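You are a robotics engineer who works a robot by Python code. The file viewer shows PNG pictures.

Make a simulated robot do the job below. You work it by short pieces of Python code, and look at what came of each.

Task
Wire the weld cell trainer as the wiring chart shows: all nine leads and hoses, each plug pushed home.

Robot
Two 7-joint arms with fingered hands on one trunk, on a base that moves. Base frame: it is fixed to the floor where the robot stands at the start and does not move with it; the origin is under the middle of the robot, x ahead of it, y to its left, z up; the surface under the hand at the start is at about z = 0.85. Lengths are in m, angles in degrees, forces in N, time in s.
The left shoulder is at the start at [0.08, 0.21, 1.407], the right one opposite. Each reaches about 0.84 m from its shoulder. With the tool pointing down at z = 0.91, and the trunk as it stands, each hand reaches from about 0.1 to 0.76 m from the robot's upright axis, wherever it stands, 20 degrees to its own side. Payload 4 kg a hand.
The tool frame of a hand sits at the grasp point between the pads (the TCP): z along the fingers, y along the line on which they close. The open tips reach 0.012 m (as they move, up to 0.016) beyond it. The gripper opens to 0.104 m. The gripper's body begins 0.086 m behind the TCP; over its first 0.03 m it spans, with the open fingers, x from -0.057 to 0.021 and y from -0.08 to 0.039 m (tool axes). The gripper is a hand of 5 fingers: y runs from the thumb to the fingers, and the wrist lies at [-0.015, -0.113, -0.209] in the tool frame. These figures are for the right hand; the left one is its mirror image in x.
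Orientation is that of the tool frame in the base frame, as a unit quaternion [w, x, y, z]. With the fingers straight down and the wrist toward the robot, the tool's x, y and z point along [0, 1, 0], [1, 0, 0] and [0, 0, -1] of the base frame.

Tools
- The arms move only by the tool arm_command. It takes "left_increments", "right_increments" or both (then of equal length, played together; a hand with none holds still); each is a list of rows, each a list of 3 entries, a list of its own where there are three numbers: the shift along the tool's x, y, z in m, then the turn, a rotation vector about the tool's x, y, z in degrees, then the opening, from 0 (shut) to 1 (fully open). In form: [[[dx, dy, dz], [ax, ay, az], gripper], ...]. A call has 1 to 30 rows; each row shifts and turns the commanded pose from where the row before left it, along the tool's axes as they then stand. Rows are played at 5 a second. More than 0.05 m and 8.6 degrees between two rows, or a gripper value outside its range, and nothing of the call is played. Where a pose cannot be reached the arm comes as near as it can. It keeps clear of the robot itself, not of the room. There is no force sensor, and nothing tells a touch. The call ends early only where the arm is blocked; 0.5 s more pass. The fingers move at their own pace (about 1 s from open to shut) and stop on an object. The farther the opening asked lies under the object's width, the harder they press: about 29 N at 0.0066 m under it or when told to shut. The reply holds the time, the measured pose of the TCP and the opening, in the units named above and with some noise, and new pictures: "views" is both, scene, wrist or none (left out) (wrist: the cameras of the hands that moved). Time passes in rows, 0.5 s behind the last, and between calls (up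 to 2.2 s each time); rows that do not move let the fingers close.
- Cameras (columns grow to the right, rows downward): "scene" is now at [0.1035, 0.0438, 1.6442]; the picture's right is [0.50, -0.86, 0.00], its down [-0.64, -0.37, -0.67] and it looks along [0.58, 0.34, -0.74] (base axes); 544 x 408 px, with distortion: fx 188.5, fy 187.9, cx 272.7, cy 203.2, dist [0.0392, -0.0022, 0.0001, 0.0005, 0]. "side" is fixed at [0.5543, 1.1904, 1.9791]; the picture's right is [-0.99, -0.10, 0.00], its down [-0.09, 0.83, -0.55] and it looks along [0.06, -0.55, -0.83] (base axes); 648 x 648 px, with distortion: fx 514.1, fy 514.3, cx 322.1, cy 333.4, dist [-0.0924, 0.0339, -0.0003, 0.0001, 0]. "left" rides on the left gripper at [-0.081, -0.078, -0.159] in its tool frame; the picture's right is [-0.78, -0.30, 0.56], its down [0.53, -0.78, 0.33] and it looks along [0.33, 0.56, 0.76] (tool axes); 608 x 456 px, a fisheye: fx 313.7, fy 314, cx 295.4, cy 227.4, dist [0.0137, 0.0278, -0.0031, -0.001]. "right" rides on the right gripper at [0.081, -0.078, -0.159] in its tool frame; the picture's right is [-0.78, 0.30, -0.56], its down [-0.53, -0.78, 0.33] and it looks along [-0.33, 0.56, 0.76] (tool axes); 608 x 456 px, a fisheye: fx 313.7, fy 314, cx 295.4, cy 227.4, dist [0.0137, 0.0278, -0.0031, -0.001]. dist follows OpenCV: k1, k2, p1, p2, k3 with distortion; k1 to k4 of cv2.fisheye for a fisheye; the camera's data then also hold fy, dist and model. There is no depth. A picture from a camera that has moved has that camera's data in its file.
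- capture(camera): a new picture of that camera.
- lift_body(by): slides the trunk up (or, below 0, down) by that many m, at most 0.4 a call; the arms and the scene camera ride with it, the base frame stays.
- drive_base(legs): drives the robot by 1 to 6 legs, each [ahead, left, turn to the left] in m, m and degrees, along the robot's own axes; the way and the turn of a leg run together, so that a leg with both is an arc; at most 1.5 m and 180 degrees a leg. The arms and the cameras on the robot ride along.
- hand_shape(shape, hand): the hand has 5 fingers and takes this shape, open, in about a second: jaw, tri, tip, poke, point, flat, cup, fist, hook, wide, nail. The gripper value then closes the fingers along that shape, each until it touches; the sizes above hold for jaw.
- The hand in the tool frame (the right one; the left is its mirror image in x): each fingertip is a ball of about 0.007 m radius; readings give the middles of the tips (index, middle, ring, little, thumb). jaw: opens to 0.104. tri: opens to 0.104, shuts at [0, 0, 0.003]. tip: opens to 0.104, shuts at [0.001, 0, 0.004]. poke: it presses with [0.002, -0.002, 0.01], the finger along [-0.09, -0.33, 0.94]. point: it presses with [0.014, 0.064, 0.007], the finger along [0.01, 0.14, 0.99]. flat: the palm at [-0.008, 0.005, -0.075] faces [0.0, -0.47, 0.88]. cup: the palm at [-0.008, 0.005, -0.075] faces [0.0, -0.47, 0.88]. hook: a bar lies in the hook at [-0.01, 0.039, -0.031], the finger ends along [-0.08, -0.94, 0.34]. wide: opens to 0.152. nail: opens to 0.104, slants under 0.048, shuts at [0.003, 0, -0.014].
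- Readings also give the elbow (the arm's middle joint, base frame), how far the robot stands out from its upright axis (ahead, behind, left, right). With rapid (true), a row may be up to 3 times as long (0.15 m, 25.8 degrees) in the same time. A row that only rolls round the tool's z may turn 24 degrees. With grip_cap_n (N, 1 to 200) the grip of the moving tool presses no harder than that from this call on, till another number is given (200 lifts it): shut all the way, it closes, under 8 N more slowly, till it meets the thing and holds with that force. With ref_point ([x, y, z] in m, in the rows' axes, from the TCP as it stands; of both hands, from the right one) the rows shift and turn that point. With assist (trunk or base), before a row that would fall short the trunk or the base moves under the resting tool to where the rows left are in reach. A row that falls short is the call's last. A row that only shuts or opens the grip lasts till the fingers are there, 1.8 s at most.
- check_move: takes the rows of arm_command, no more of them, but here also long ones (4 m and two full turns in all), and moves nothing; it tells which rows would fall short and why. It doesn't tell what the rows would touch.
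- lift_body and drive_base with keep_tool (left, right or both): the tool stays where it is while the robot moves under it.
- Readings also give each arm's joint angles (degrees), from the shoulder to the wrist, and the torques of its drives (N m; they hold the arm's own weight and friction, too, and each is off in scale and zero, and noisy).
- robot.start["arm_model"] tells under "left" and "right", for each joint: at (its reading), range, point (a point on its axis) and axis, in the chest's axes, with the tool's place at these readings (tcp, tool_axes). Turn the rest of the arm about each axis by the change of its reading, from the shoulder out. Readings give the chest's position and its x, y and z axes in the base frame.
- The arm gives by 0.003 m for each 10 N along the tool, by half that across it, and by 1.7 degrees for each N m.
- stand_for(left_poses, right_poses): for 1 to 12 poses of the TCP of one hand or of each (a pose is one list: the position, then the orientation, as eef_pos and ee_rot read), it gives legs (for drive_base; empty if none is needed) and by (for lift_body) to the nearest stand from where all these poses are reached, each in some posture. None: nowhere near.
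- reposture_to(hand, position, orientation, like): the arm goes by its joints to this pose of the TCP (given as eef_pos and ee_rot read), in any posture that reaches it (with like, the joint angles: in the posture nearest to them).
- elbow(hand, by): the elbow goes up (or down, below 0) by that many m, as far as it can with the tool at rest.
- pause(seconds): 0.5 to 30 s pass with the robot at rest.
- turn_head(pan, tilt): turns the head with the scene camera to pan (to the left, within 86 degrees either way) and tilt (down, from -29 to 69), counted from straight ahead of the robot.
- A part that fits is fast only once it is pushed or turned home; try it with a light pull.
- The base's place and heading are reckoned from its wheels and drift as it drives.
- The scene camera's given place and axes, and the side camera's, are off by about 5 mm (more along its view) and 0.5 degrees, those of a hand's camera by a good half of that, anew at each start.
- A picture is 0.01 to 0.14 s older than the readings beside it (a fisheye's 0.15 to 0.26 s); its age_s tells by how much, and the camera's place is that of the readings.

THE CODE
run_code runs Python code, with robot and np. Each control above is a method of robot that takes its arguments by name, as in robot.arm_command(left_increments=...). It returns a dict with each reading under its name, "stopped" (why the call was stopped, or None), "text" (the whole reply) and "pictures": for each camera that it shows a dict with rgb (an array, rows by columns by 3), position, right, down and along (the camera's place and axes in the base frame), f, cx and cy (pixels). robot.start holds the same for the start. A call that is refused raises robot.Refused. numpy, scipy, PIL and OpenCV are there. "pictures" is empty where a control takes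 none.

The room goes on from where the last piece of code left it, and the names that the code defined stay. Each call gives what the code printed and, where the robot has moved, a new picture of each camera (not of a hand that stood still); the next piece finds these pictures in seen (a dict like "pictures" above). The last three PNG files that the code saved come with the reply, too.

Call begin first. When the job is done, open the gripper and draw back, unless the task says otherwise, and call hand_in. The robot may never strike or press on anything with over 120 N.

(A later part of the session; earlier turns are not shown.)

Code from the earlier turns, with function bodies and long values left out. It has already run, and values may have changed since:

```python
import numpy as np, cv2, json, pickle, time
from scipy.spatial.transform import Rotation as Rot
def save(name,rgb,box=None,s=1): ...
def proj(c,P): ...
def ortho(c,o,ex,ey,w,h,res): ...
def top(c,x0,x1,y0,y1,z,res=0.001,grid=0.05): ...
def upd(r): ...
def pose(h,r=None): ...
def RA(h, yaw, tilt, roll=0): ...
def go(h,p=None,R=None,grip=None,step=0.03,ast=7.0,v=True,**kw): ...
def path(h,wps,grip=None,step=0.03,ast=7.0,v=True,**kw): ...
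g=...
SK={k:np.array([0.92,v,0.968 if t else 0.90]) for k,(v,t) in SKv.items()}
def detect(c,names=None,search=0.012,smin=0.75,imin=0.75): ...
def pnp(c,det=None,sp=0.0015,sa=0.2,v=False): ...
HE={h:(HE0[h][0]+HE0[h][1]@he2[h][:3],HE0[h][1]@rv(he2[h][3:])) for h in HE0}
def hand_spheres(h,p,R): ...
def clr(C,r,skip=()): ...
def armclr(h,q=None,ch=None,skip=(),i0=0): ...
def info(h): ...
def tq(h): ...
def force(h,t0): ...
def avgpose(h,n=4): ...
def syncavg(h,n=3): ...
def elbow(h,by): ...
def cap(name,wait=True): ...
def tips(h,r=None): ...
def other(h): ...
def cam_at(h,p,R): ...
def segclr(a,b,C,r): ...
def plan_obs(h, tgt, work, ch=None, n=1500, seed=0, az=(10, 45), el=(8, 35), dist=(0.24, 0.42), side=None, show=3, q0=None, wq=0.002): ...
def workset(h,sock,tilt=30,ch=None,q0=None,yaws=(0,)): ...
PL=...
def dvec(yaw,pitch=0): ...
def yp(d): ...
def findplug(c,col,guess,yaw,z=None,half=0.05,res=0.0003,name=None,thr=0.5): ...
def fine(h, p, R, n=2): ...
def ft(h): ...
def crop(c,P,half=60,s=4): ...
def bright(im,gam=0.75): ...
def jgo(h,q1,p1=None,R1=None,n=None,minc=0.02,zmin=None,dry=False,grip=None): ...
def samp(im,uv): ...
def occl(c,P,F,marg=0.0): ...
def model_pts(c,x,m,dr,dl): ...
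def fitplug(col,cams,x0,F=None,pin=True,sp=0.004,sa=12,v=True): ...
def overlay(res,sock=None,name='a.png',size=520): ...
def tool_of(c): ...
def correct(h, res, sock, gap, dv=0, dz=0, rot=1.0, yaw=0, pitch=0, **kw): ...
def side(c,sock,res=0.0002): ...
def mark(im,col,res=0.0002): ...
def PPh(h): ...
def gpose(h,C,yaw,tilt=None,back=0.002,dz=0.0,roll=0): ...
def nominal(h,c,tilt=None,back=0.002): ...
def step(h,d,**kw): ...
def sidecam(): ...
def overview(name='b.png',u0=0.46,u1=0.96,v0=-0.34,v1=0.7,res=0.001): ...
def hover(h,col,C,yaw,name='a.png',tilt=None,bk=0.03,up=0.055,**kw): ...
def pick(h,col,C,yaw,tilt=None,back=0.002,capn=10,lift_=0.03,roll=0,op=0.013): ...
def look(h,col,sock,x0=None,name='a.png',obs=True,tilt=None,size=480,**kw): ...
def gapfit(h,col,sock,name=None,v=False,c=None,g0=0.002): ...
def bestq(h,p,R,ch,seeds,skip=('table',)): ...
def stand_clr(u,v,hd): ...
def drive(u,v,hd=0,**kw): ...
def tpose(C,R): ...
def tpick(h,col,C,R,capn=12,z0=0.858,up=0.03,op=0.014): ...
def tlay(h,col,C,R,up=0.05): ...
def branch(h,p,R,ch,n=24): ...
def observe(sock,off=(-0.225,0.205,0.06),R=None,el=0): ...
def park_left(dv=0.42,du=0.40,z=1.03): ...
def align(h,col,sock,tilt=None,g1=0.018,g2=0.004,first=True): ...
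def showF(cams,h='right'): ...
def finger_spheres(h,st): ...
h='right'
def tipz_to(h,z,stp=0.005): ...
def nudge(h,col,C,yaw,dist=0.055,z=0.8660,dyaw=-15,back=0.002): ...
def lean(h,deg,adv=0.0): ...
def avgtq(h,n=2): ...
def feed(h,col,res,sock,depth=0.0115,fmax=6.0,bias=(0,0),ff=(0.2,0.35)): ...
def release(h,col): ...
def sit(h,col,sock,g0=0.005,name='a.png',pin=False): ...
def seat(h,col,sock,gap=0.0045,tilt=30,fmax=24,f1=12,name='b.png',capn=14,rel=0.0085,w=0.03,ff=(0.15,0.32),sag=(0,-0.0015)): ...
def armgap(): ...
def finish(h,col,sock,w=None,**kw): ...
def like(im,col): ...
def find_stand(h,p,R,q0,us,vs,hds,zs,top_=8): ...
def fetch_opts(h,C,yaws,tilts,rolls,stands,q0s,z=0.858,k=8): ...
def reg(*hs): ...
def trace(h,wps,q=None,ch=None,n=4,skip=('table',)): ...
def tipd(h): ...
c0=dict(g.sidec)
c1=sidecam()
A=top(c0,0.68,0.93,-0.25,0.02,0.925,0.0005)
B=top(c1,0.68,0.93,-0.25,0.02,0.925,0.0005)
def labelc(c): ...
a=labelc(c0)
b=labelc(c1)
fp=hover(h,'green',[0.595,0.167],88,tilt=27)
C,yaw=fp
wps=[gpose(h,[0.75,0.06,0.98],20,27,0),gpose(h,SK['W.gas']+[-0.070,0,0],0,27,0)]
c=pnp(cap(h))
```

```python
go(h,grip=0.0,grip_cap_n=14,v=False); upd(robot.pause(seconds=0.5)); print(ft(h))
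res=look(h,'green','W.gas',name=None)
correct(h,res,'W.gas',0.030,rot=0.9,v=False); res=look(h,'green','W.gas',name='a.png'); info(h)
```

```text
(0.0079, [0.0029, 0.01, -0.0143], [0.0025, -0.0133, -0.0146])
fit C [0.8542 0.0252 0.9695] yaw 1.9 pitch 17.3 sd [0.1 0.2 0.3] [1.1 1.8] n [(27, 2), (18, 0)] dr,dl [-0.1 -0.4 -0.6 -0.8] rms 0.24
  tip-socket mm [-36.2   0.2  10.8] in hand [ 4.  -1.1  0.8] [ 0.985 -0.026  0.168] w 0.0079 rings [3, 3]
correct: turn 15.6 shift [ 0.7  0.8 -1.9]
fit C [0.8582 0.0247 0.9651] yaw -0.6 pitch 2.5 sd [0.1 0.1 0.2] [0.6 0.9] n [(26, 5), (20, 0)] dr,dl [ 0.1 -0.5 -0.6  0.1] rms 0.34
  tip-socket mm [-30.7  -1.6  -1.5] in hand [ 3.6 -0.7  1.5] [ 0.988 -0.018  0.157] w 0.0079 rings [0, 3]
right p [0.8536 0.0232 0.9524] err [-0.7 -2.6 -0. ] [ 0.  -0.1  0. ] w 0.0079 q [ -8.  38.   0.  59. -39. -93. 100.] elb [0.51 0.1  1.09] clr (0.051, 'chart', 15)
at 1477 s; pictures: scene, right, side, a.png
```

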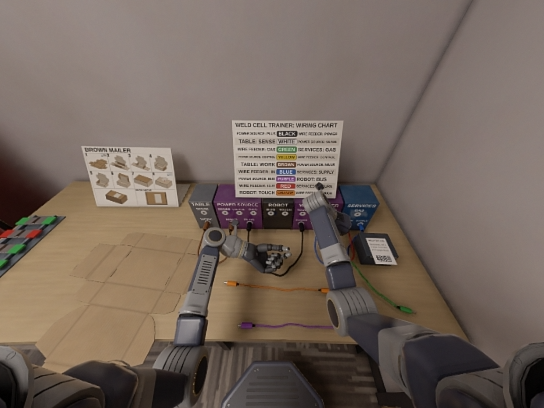

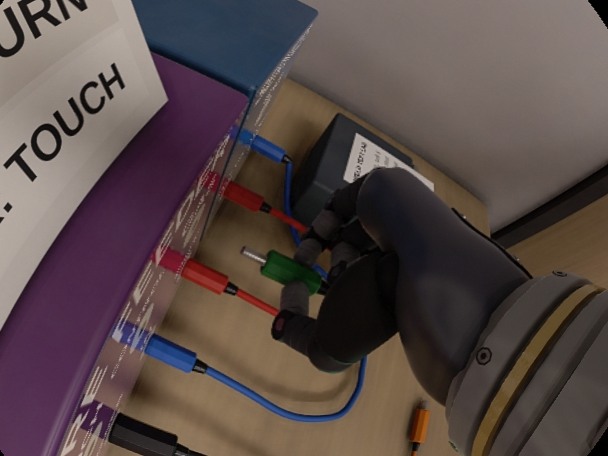

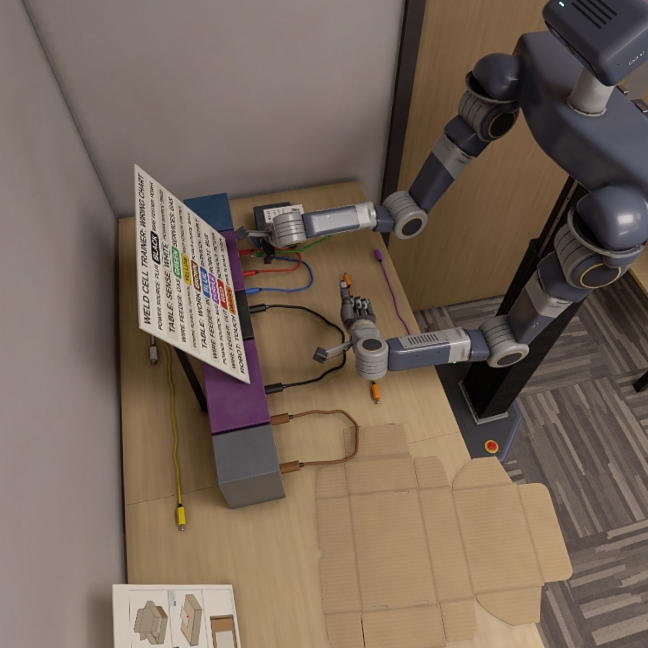

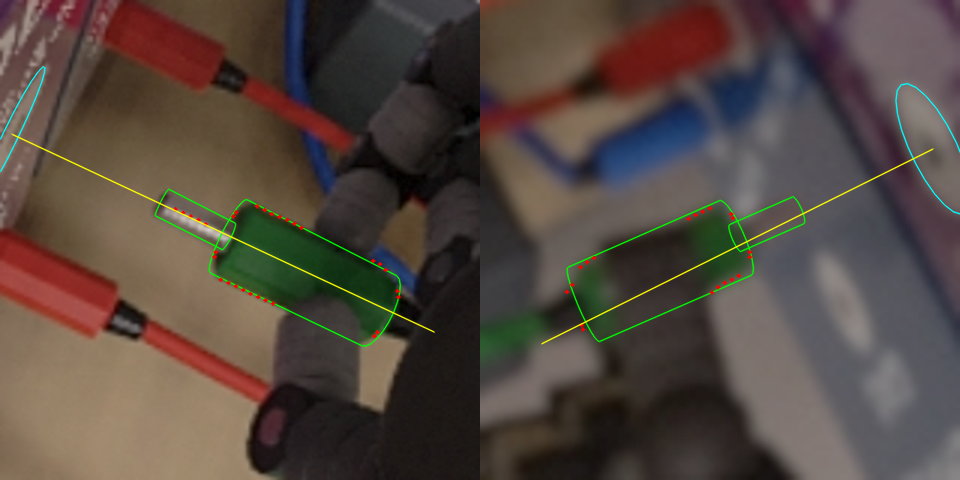

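```python
src='''
def capavg(h,n=4,wait=True):
    c=cap(h,wait); p0,R0=pose(h,c['st']); p,R=avgpose(h,n); p=(p*n+p0)/(n+1); R=Rot.from_matrix([R,R0]).mean([n,1]).as_matrix()
    c['position']=p+R@HE[h][0]; c['right'],c['down'],c['along']=(R@HE[h][1]).T; c['pm']=(p,R); return c
def look(h,col,sock,x0=None,name='a.png',obs=True,tilt=None,size=480,**kw):
    c=capavg(h); d=detect(c)
    if len(d)>=2:
        c1=pnp(c,d,sp=0.0012,sa=0.12); g.off=tool_of(c1)[0]-c['pm'][0]
    else:
        c1=dict(c); c1['position']=c['position']+g.off; c1=pnp(c1,d,sp=0.0007,sa=0.08)
    cams=[c1]
    if obs: cams.append(pnp(capavg(other(h),2,False),sp=0.0012,sa=0.15))
    c=cams[0]
    if x0 is None:
        if g.inhand is not None:
            p,R=tool_of(c); x0=np.r_[p+R@g.inhand[0],yp(R@g.inhand[1])]
        else: x0=nominal(h,c,tilt)
    res=fitplug(col,cams,x0,finger_spheres(h,c['st']),**kw); p,R=tool_of(c); g.inhand=((res['C']-p)@R,res['d']@R)
    print('  tip-socket mm',((res['tip']-SK[sock])*1000).round(1),'in hand',((g.inhand[0]-PPh(h))*1000).round(1),g.inhand[1].round(3),'tips',tipd(h),'rings',[len(x.get('det',{})) for x in cams],'off',(g.off*1000).round(1))
    if name: overlay(res,sock,name,size)
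    if tipd(h)<0.018: raise RuntimeError('plug lost?')
    return res
'''
open('lib32.py','w').write(src); exec(src)
print(g.off); res=look(h,'green','W.gas',name=None)
correct(h,res,'W.gas',0.018,rot=0.4,v=False); res=look(h,'green','W.gas',name='a.png'); info(h)
```

```text
[ 0.0006 -0.0002 -0.0007]
fit C [0.8584 0.0247 0.9652] yaw -0.5 pitch 2.4 sd [0.1 0.1 0.2] [0.6 0.9] n [(27, 5), (20, 0)] dr,dl [ 0.  -0.5 -0.6 -0.2] rms 0.36
  tip-socket mm [-30.5  -1.6  -1.5] in hand [ 3.7 -0.8  1.4] [ 0.987 -0.02   0.158] tips 0.0242 rings [0, 3] off [ 0.6 -0.2 -0.7]
correct: turn 1.0 shift [12.3  1.5  2.1]
fit C [0.8716 0.0243 0.9669] yaw -2.7 pitch 1.7 sd [0.1 0.1 0.2] [0.6 0.9] n [(27, 5), (18, 0)] dr,dl [ 0.1 -0.4 -0.7 -0. ] rms 0.37
  tip-socket mm [-17.4  -3.2  -0.2] in hand [ 4.  -0.5  1.4] [0.987 0.019 0.158] tips 0.0239 rings [0, 3] off [ 0.6 -0.2 -0.7]
right p [0.8663 0.0231 0.954 ] err [-0.3 -4.2 -0.5] [ 0.  -0.3 -0.2] w 0.0079 q [ -8.  42.   1.  55. -39. -93. 101.] elb [0.52 0.1  1.1 ] clr (0.039, 'chart', 15)
at 1485 s; pictures: scene, right, side, a.png
```

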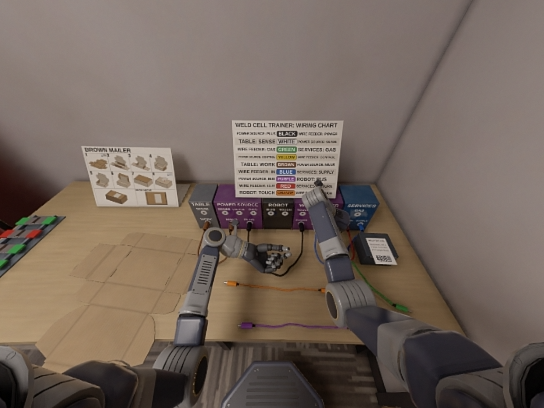

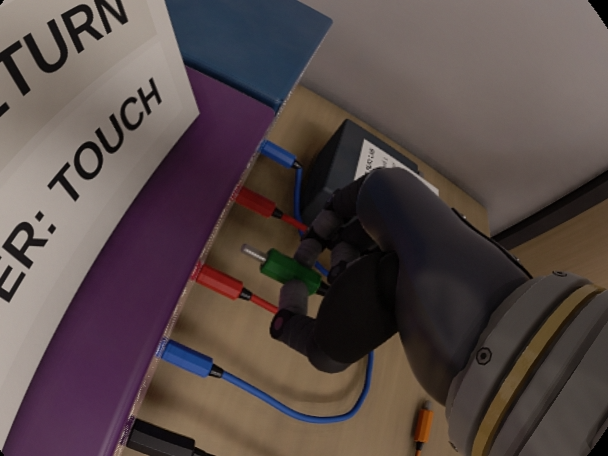

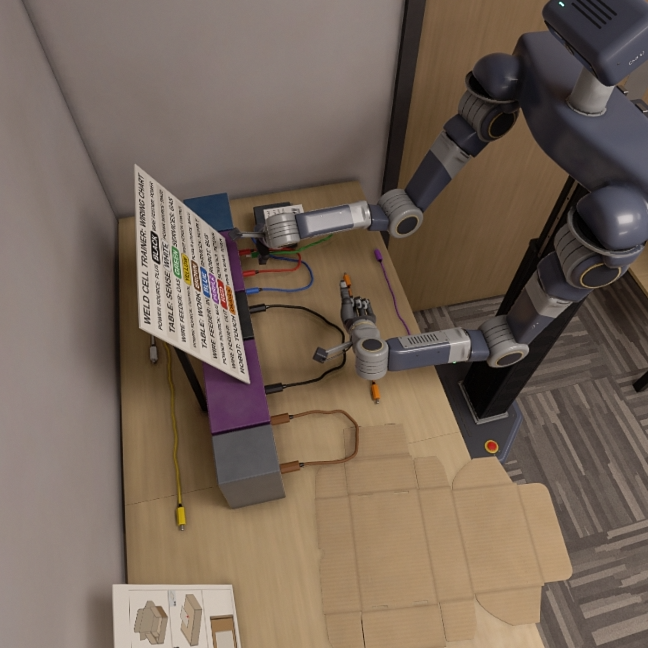

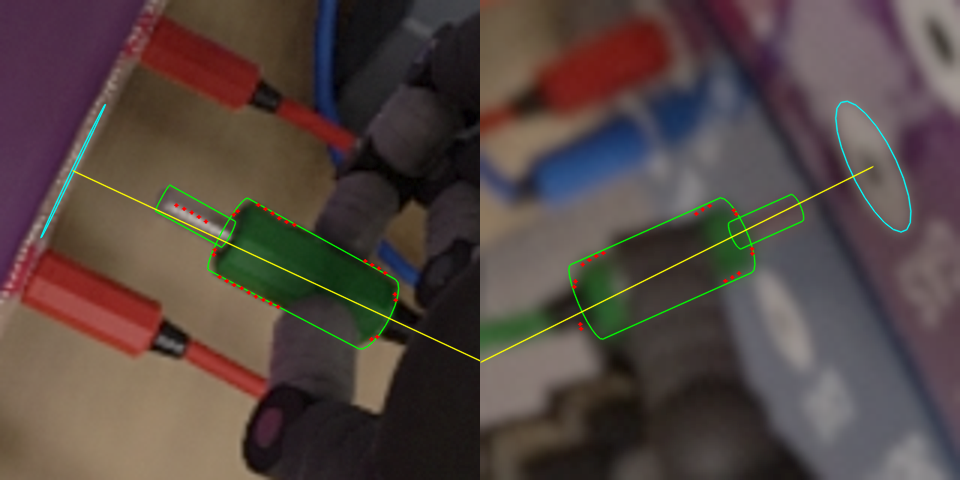

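```python
def refcheck(c,col,sock):
    m=PL[col]; r=fitplug(col,[c],np.r_[SK[sock]-[m['L']/2+0.0005,0,0],0,0],finger_spheres(h,c['st']),pin=False,v=False,sp=np.array([0.003,0.003,0.0001]),sa=1)
    return ((r['C']-SK[sock]+[m['L']/2+0.0005,0,0])*1000).round(1)
print(refcheck(res['cams'][0],'red','W.out'),refcheck(res['cams'][0],'red','S.return'),refcheck(res['cams'][0],'blue','W.in'))
correct(h,res,'W.gas',0.012,rot=0.6,v=False); res=look(h,'green','W.gas',name='a.png'); print(refcheck(res['cams'][0],'red','W.out'))
```

```text
[ 2.5 -1.6  0. ] [-0.2 -2.   0. ] [ 0.7 -1.9  0. ]
correct: turn 1.9 shift [5.1 2.2 0.9]
fit C [0.8773 0.03   0.9686] yaw -0.6 pitch 2.9 sd [0.2 0.1 0.2] [0.6 0.9] n [(27, 5), (20, 0)] dr,dl [-0.  -0.3 -0.4 -0.7] rms 0.46
  tip-socket mm [-11.6   3.7   2.2] in hand [ 4.3 -1.2  0.2] [0.993 0.008 0.12 ] tips 0.023 rings [0, 3] off [ 0.6 -0.2 -0.7]
[-1.   0.4 -0. ]
at 1489 s; pictures: scene, right, side, a.png
```

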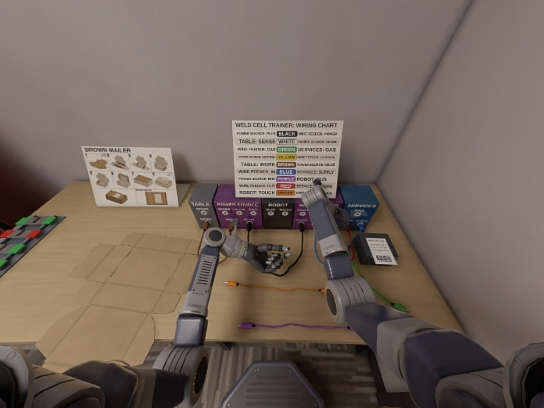

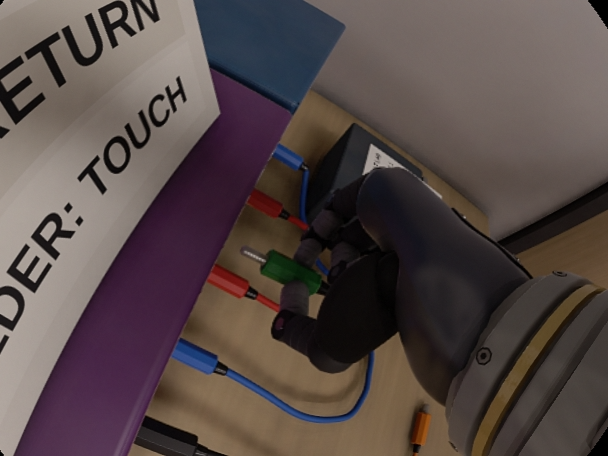

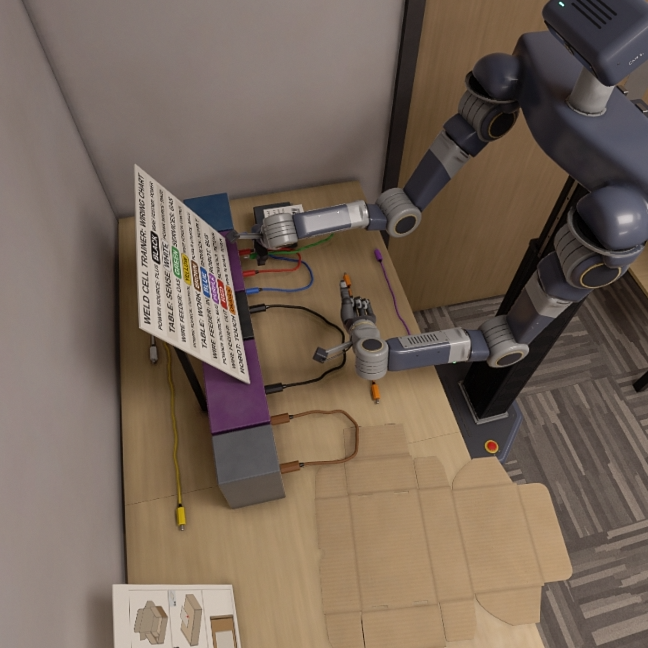

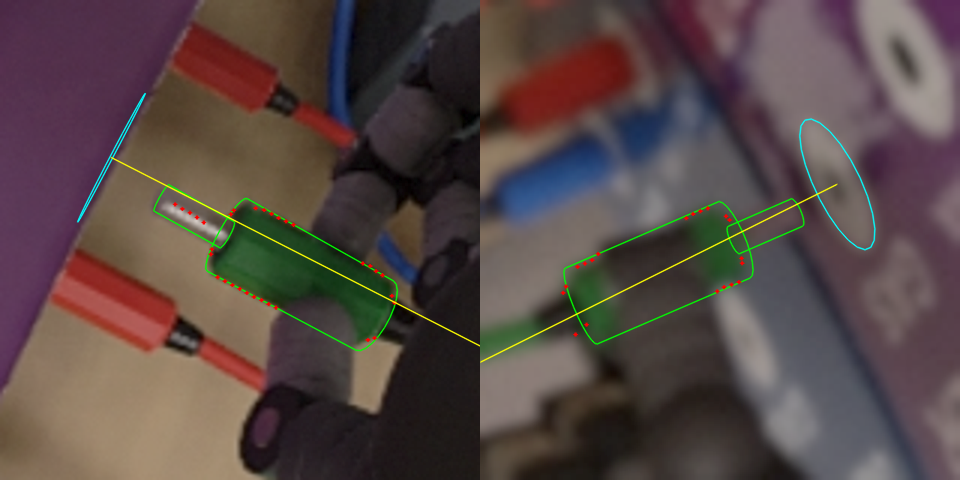

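```python
g.seated={'S.supply':'blue','W.in':'blue','S.return':'red','W.out':'red','P.plus':'black','W.power':'black','T.work':'brown','P.minus':'brown'}
src='''
def box_occ(c,P):
    O=np.asarray(c['position']); t=np.linspace(0.02,0.98,40)[:,None,None]; X=O+(P[None]-O)*t
    return ((X[...,0]>0.919)&(X[...,2]<1.038)&(X[...,1]<0.632)).any(0)
_occl0=occl if '_occl0' not in globals() else _occl0
def occl(c,P,F,marg=0.0): return _occl0(c,P,F,marg)|(box_occ(c,P) if c['position'][0]>0.915 else False)
def refoff(c,sock,v=False):
    out=[]; F=finger_spheres(c['h'],c['st']); C2,r2=hand_spheres(c['h'],*pose(c['h'],c['st'])); F=(np.vstack([F[0],C2[:14]]),np.r_[F[1],r2[:14]])
    for k,col in g.seated.items():
        if abs(SK[k][1]-SK[sock][1])>0.13: continue
        m=PL[col]; C=SK[k]-[m['L']/2+0.0005,0,0]; uv=proj(c,C)
        if not(30<uv[0]<578 and 30<uv[1]<426): continue
        try: r=fitplug(col,[c],np.r_[C,0,0],F,pin=False,v=False,sp=np.array([0.002,0.003,0.0001]),sa=0.7)
        except Exception: continue
        n=int(((r['obs'][0][2]>0)&(r['obs'][0][3]==0)).sum())
        if n>=14 and r['sd'][1]<0.0004 and abs(r['C'][1]-C[1])<0.005: out.append(r['C'][1]-C[1])
    if v: print('  ref',(np.array(out)*1000).round(1))
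    return float(np.median(out)) if out else None
def look(h,col,sock,x0=None,name='a.png',obs=True,tilt=None,size=480,**kw):
    c=capavg(h,1); d=detect(c); ro=None
    if len(d)>=2:
        c1=pnp(c,d,sp=0.0012,sa=0.12); g.off=tool_of(c1)[0]-c['pm'][0]
    else:
        c1=dict(c); c1['position']=c['position']+g.off*0.7; c1=pnp(c1,d,sp=0.001,sa=0.08); ro=refoff(c1,sock)
        if ro is not None: c1['position']=c1['position']-[0,ro*(0.5 if d else 1),0]
    cams=[c1]
    if obs: cams.append(pnp(cap(other(h),False)))
    c=cams[0]
    if x0 is None:
        if g.inhand is not None:
            p,R=tool_of(c); x0=np.r_[p+R@g.inhand[0],yp(R@g.inhand[1])]
        else: x0=nominal(h,c,tilt)
    res=fitplug(col,cams,x0,finger_spheres(h,c['st']),**kw); p,R=tool_of(c); g.inhand=((res['C']-p)@R,res['d']@R)
    print('  tip-socket mm',((res['tip']-SK[sock])*1000).round(1),'in hand',((g.inhand[0]-PPh(h))*1000).round(1),g.inhand[1].round(3),'tips',tipd(h),'rings',[len(x.get('det',{})) for x in cams],'ref',None if ro is None else round(ro*1000,1))
    if name: overlay(res,sock,name,size)
    if tipd(h)<0.018: raise RuntimeError('plug lost?')
    return res
def creep(h,col,res,sock,gap=0.004,n=4,tol=0.0009):
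    # close in on the socket by sight, no turning
    for i in range(n):
        e=SK[sock]-res['tip']
        if e[0]<gap+0.002 and np.linalg.norm(e[1:])<tol: break
        step(h,[np.clip(e[0]-gap,0.0003,0.006),0.75*e[1],0.75*e[2]],step=0.003,check=False); res=look(h,col,sock,name=None,v=False,sp=0.002,sa=3)
    overlay(res,sock,'a.png',480); return res
def feed(h,col,res,sock,depth=0.0115,fmax=6.0,ff=(0.2,0.35)):
    S=SK[sock]; pm,Rm=avgpose(h,2); tl=(res['tip']-pm)@Rm; out=[]; e=S-res['tip']
    step(h,[0.001,0.6*e[1],0.6*e[2]],check=False); t0=avgtq(h,2); F=np.zeros(3)
    for i in range(16):
        k=1.0 if F[0]>2.0 else 0.0
        step(h,[0.0018,0.0018*ff[0]*k,0.0018*ff[1]*k],check=False); p,R=pose(h); e=S-(p+R@tl); F=force(h,t0); out.append(tuple(round(float(-x)*1000,1) for x in e)+(round(float(F[0]),1),))
        if -e[0]>depth or F[0]>(fmax if -e[0]>0.003 else 4.0): break
    print('feed',out,tipd(h)); return -e[0]
'''
open('lib33.py','w').write(src); exec(src)
res=look(h,'green','W.gas',name=None); res=creep(h,'green',res,'W.gas',gap=0.006); info(h)
```

```text
fit C [0.8769 0.0297 0.9683] yaw 0.7 pitch 1.9 sd [0.2 0.1 0.2] [0.6 1. ] n [(26, 5), (19, 0)] dr,dl [ 0.  -0.5 -0.3 -0.5] rms 0.42
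  tip-socket mm [-12.    4.1   1.3] in hand [ 4.  -1.1  0.6] [ 0.99  -0.014  0.137] tips 0.023 rings [0, 3] ref 0.3
  tip-socket mm [-7.   1.4 -0.1] in hand [ 4.2 -1.3  0.4] [ 0.99  -0.018  0.141] tips 0.023 rings [0, 3] ref 0.7
  tip-socket mm [-6.6 -0.4  0.1] in hand [ 3.7 -0.9  1.2] [ 0.99  -0.016  0.143] tips 0.023 rings [0, 3] ref -1.7
right p [0.8775 0.0215 0.9542] err [-1.3 -3.8 -0.2] [ 0.  -0.3 -0.3] w 0.0075 q [ -8.  44.   0.  51. -39. -91.  99.] elb [0.53 0.09 1.11] clr (0.028, 'chart', 15)
at 1494 s; pictures: scene, right, side, a.png
```

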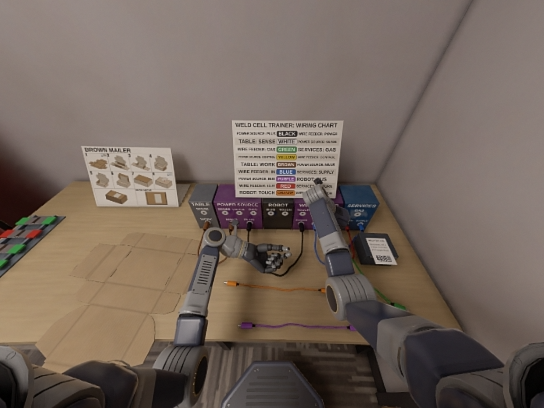

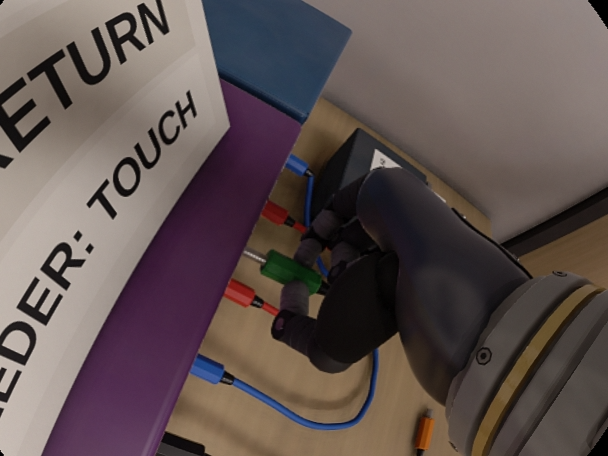

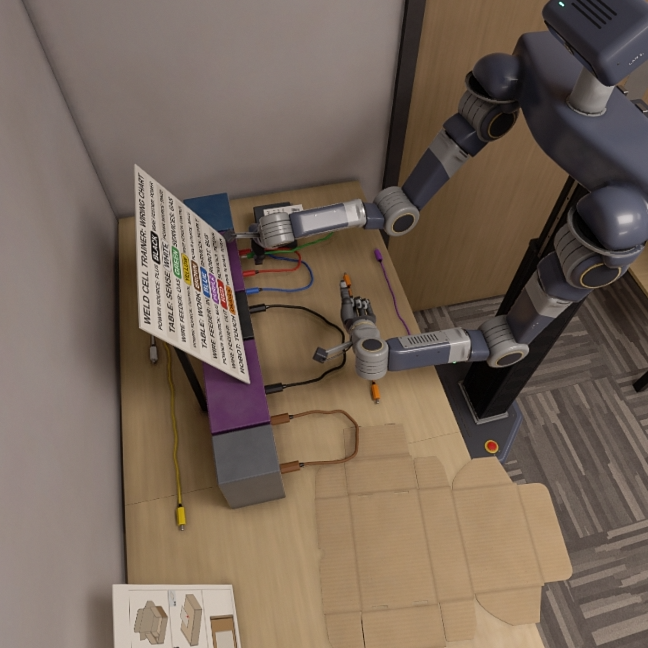

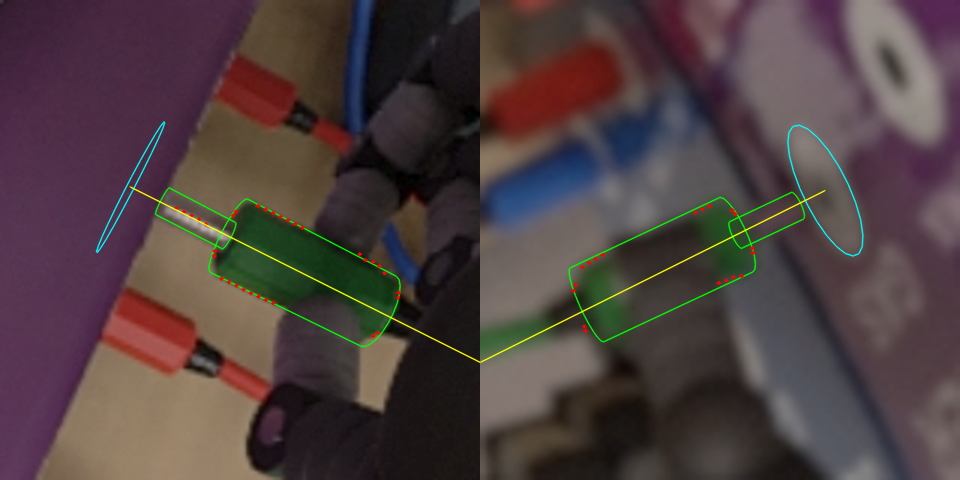

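```python
d=feed(h,'green',res,'W.gas'); info(h)
def obsfit(col,sock,g0=0.005,name='b.png'):
    c=pnp(cap('left')); m=PL[col]
    r=fitplug(col,[c],np.r_[SK[sock]-[m['L']/2+g0,0,0],0,0],finger_spheres(h,c['st']),pin=False,sp=np.array([0.005,0.0005,0.003]),sa=4,v=False)
    fr=r['C']+r['d']*m['L']/2-SK[sock]; print('  obs front',(fr*1000).round(1),'pitch',r['x'][4].round(1)); overlay(r,sock,name,480); return -fr[0],r
obsfit('green','W.gas');
```

```text
feed [(-2.3, 0.6, 0.1, 0.0), (-2.4, 1.8, -0.4, 0.2), (1.6, 2.5, 0.1, 0.6), (1.4, 1.2, -1.4, 0.8), (4.4, 0.9, -0.4, 2.2), (5.2, 0.7, 0.4, 1.9), (7.2, 1.2, -0.5, 2.1), (9.3, 1.8, 1.2, 2.5), (9.5, 2.9, 1.6, 4.5), (9.2, 2.4, 1.3, 5.8), (10.4, 1.6, 0.8, 6.5)] 0.0236
right p [0.8944 0.0236 0.9551] err [-5.2 -3.8 -2.4] [ 0.1  0.  -0.2] w 0.0074 q [ -8.  49.   1.  43. -38. -89. 101.] elb [0.55 0.1  1.13] clr (0.014, 'chart', 15)
  obs front [-4.9 -0.1  1.2] pitch 0.5
at 1502 s; pictures: scene, right, side, b.png
```

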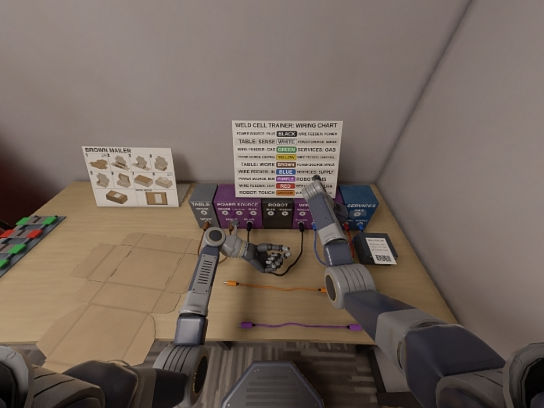

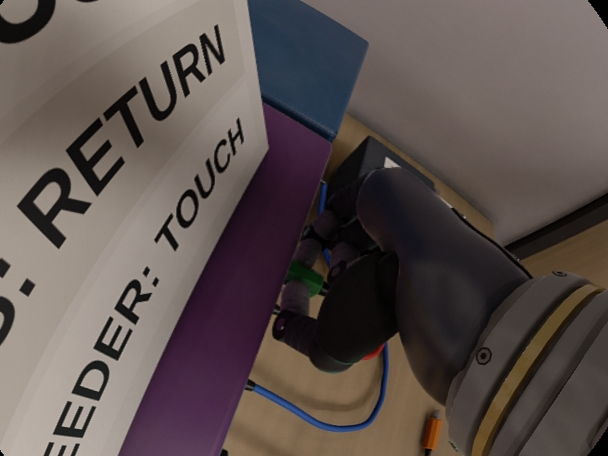

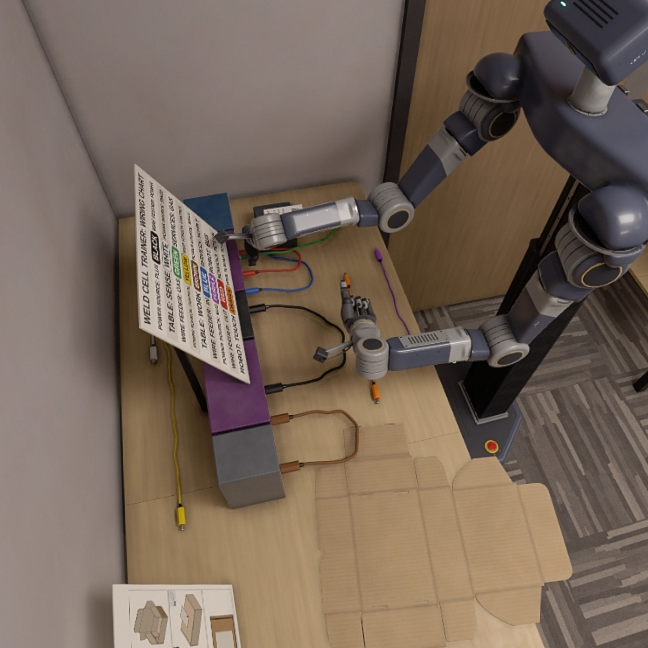

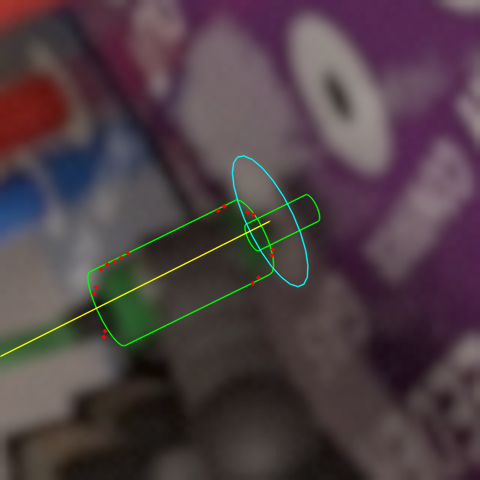

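```python
def snap(h,col,sock,n=4):
    t0=tq(h); gl=0.0045
    for i in range(n):
        if armclr(h,skip=('table',))[0]<0.003: print('no room'); break
        step(h,[0.0017,0,0.0002],check=False,tol=0.025); F=force(h,t0); gl,_=obsfit(col,sock,g0=max(gl-0.0015,0.001)); print('  +F',F.round(1),tipd(h))
        if gl<0.002: break
    return gl
snap(h,'green','W.gas',3); info(h)
```

```text
obs front [-3.8  0.1 -0.4] pitch -2.5
  +F [ 1.1 -0.6 -0.1] 0.0232
  obs front [-0.3  0.1  0.5] pitch -0.2
  +F [-0.4 -0.1  0.8] 0.0229
right p [0.8984 0.0256 0.9556] err [-4.6 -1.8 -2.3] [ 0.1  0.1 -0.2] w 0.0074 q [ -8.  50.   1.  42. -38. -88. 101.] elb [0.55 0.1  1.13] clr (0.01, 'chart', 15)
at 1504 s; pictures: scene, right, side, b.png
```

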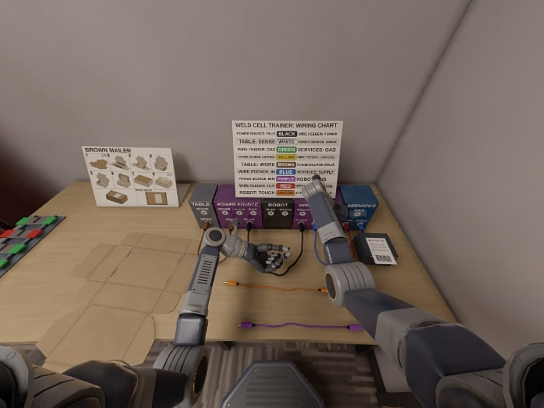

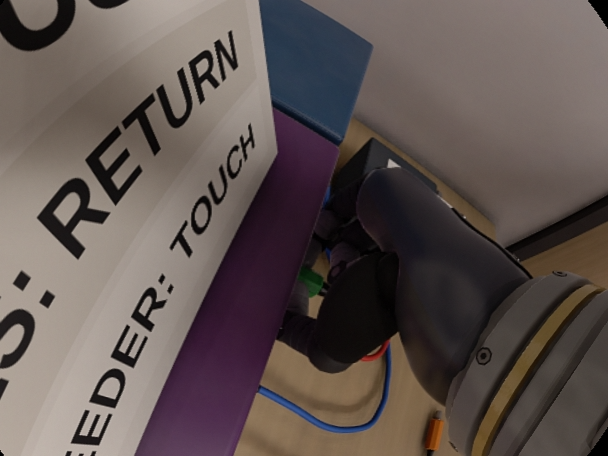

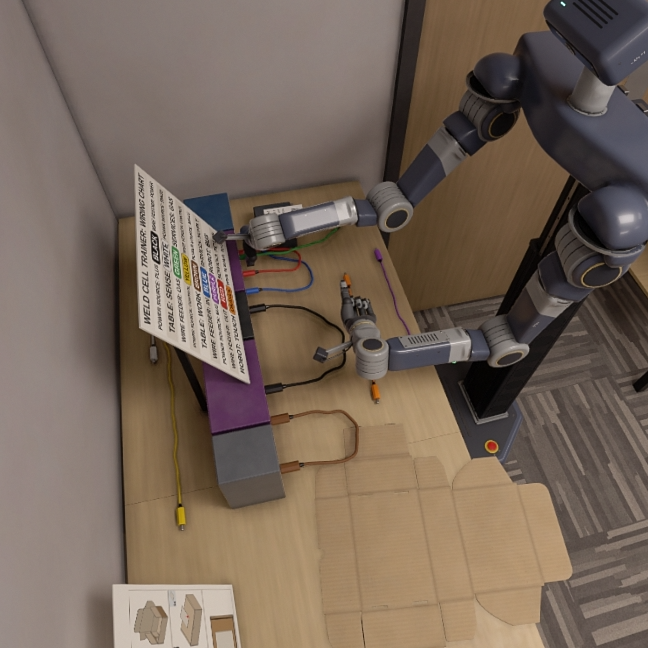

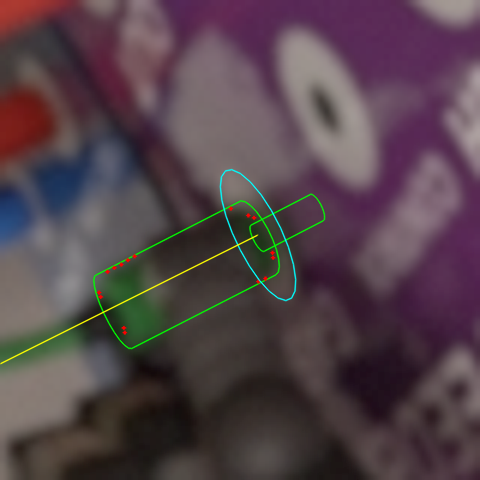

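```python
src='''
def finish(h,col,sock,w=None,**kw):
    release(h,col); go(h,*gpose(h,SK[sock]+[-0.068,0,0.028],0,30,0),step=0.015,v=False)
    r=sit(h,col,sock,g0=0.002); m=PL[col]; S=SK[sock]
    fr=r['C']+r['d']*m['L']/2-S; tl=r['C']-r['d']*(m['L']/2+0.005)-S
    if not(-0.009<fr[0]<0.0015 and np.linalg.norm(fr[1:])<0.004): print('CHECK: not as expected'); return None
    gp=seat(h,col,sock,gap=max(0.0007,-fr[0]),w=w or (0.05 if m['r']>0.01 else 0.03),sag=(float(np.clip(tl[1],-0.002,0.002))*0.7,float(np.clip(tl[2],-0.003,0.0))),**kw)
    if gp<1.8: g.seated[sock]=col
    return gp
'''
open('lib34.py','w').write(src); exec(src)
finish(h,'green','W.gas')
```

```text
fit C [0.903  0.0276 0.9687] yaw -0.8 pitch 0.2 sd [0.1 0.1 0.1] [0.5 0.6] n [(46, 0), (46, 0)] dr,dl [-0.7 -1.  -0.2 -1.6] rms 0.56
  front [-0.1  1.4  0.7] tail [-33.9   1.9   0.6]
push dp [ 1.7  1.2 -1. ] cmd [2.  0.1 0.1] F [ 2.  -0.4  0.4] gap 0.4
push dp [ 2.4  1.5 -1.1] cmd [4.  0.1 0.3] F [3.5 0.1 2.1] gap 0.3
push dp [ 2.7  1.1 -1.4] cmd [6.  0.2 0.4] F [5.9 0.1 2.8] gap 0.1
push dp [ 2.6 -0.5 -0.3] cmd [8.  0.2 0.5] F [7.1 0.8 3.6] gap 0.1
push dp [ 2.8 -0.9 -0.7] cmd [10.   0.3  0.6] F [9.7 0.5 4.9] gap 0.2
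end dp [ 2.8 -1.  -0.6] cmd [12.   0.3  0.6] F [10.6  2.   6.9] gap 0.2 w 0.0033 0.0045
gap pushed 0.2 after 0.3
at 1531 s; pictures: scene, right, side, a.png, b.png
```

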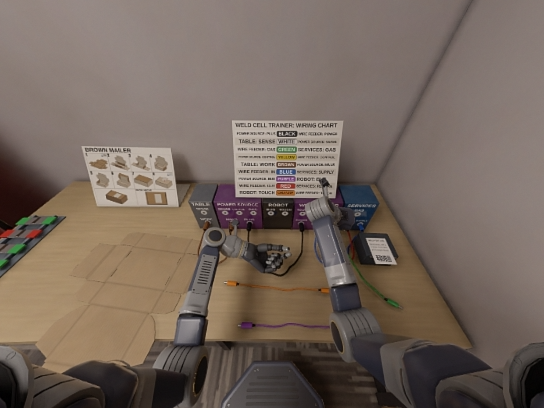

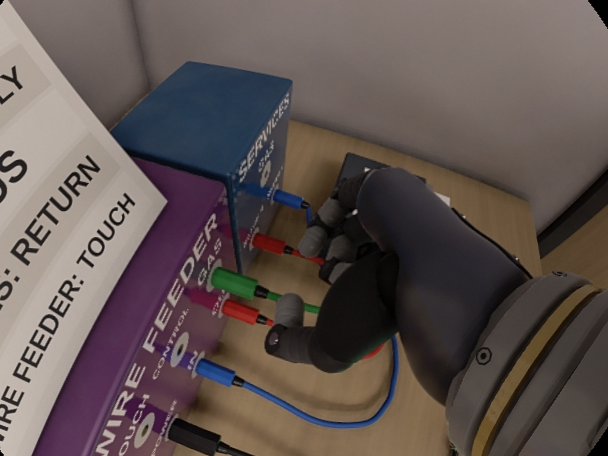

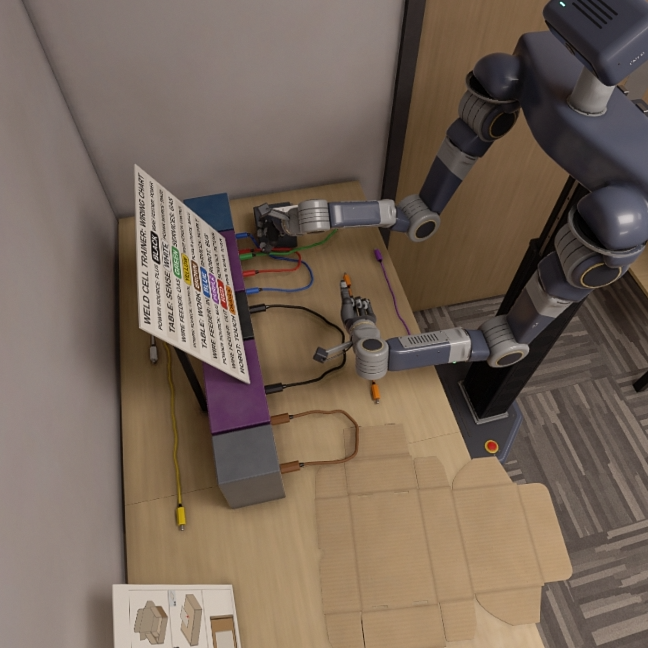

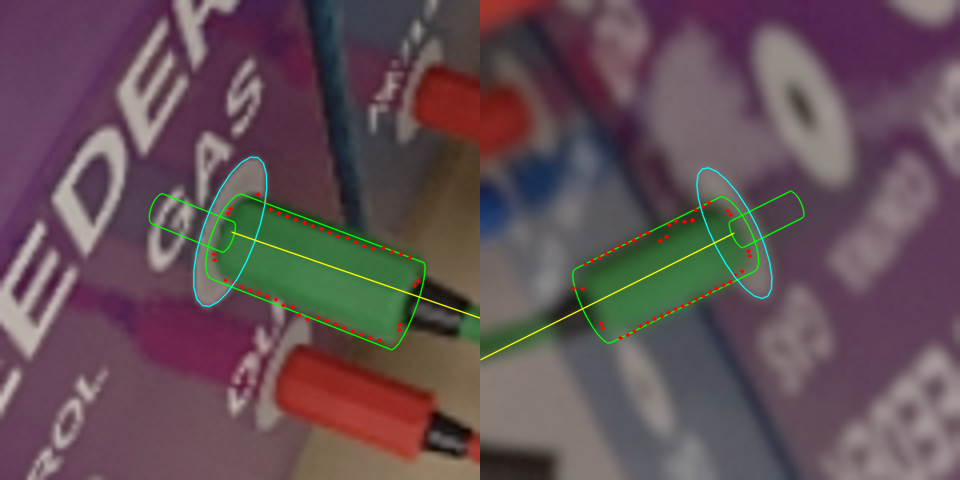

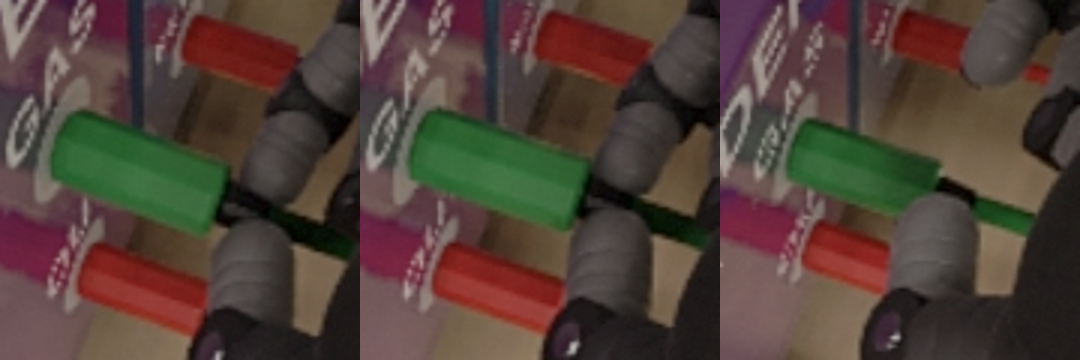

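```python
go(h,g.cmd[h][0]+[-0.05,0.03,0.03],v=False); park_left(dv=0.36,du=0.38,z=1.09); go(h,[0.72,0.15,1.05],RA(h,10,22),v=False)
c=overview('b.png',v1=0.5)
```

```text
way: clearance (0.116, 'boxes', 15) to other arm 0.109 lowest 1.04
left p [0.6302 0.6414 1.0895] err [ 1.7  0.5 -0.5] [-0.1 -0.1 -0.1] w 0.0087 q [  30.   16.   14.  125.   20. -109.  -10.] elb [0.39 0.51 1.05] clr (0.156, 'table', 23)
at 1539 s; pictures: scene, right, left, side, b.png
```

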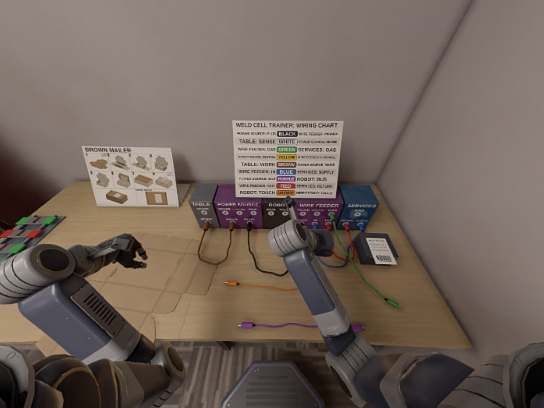

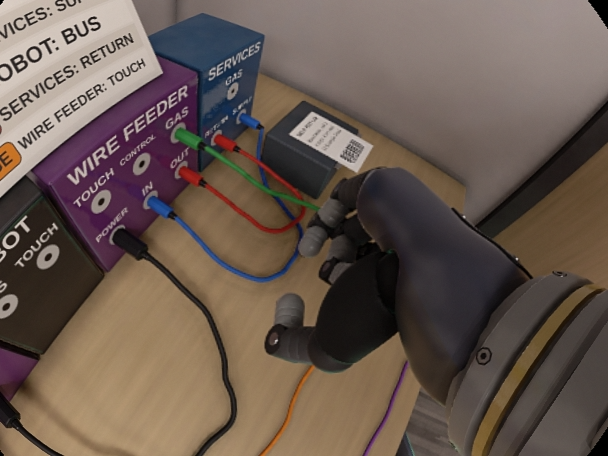

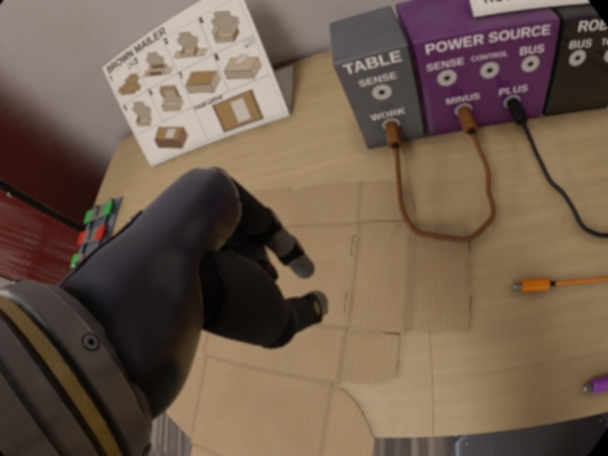

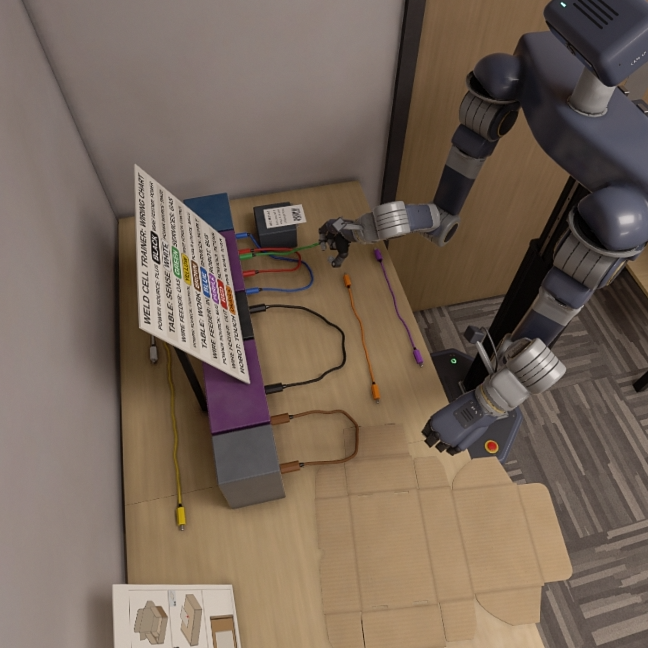

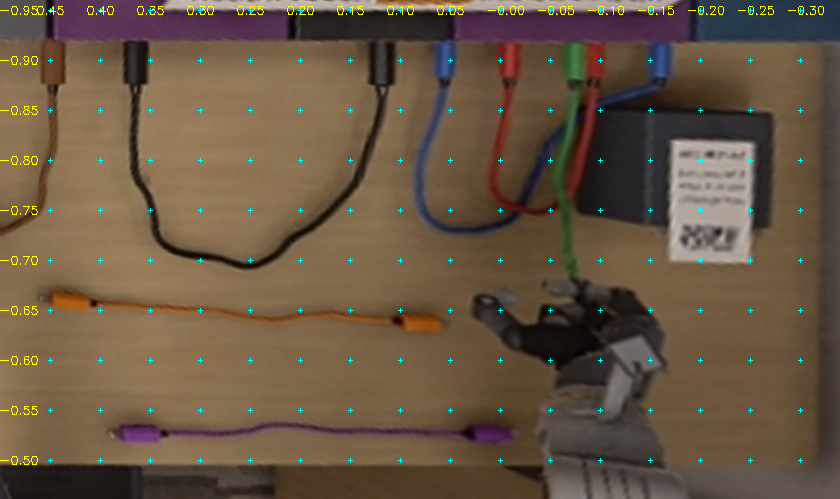

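```python
c=cap('scene'); save('b.png',top(c,0.5,0.8,-0.3,0.05,0.858,0.0006))
fp=findplug(c,'green',[0.605,-0.13],-130,half=0.07,name='a.png')
C,yaw=fp
p,R=gpose(h,C,yaw,27,0.004); print(clr(*hand_spheres(h,p,R),skip=('table',)))
o=find_stand(h,p,R,[[30,50,89,70,-95,-88,145]],[0.25,0.30,0.36],[0.20,0.26,0.32],[25,40,55],[1.24,1.29],14)
```

```text
green at [ 0.6058 -0.1372  0.8574] yaw -123.2 len 37.1 wid 17.8
(-0.004, 'prn', 12)
(32, 0.36, 0.26, 55, 1.29, array([ 64.,  42.,  92.,  76., -88., -83., 139.]), (-0.004, 'prn', 12), (0.081, 'leg'))
(30, 0.36, 0.26, 40, 1.29, array([ 34.,  42., 100.,  83., -87., -85., 142.]), (-0.004, 'prn', 12), (0.07, 'leg'))
(30, 0.36, 0.32, 40, 1.29, array([ 51.,  45.,  91.,  73., -91., -83., 142.]), (-0.004, 'prn', 12), (0.034, 'leg'))
(29, 0.36, 0.2, 55, 1.29, array([ 46.,  39., 102.,  87., -83., -86., 140.]), (-0.004, 'prn', 12), (0.084, 'table'))
(29, 0.36, 0.26, 55, 1.24, array([ 63.,  46.,  90.,  84., -91., -86., 132.]), (-0.004, 'prn', 12), (0.081, 'leg'))
(29, 0.36, 0.32, 40, 1.24, array([ 49.,  49.,  89.,  80., -94., -86., 135.]), (-0.004, 'prn', 12), (0.034, 'leg'))
(29, 0.36, 0.32, 55, 1.24, array([ 78.,  51.,  83.,  71., -96., -83., 134.]), (-0.004, 'prn', 12), (0.034, 'leg'))
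(27, 0.3, 0.32, 55, 1.24, array([ 77.,  54.,  82.,  63., -99., -88., 142.]), (-0.004, 'prn', 12), (0.067, 'leg'))
(27, 0.36, 0.2, 40, 1.29, array([ 16.,  41., 110.,  92., -83., -88., 145.]), (-0.004, 'prn', 12), (0.108, 'leg'))
(26, 0.36, 0.2, 40, 1.24, array([ 17.,  47., 108., 100., -89., -89., 139.]), (-0.004, 'prn', 12), (0.108, 'leg'))
(26, 0.36, 0.2, 55, 1.24, array([ 46.,  42.,  99.,  95., -87., -89., 133.]), (-0.004, 'prn', 12), (0.084, 'table'))
(26, 0.36, 0.26, 40, 1.24, array([ 33.,  46.,  97.,  91., -90., -89., 136.]), (-0.004, 'prn', 12), (0.07, 'leg'))
(26, 0.36, 0.32, 55, 1.29, array([ 81.,  47.,  84.,  63., -94., -80., 140.]), (-0.004, 'prn', 12), (0.034, 'leg'))
(25, 0.3, 0.2, 40, 1.24, array([ 21.,  56., 105.,  91., -98., -89., 147.]), (-0.004, 'prn', 12), (0.153, 'leg'))
at 1539 s; pictures: scene, side, b.png, a.png
```

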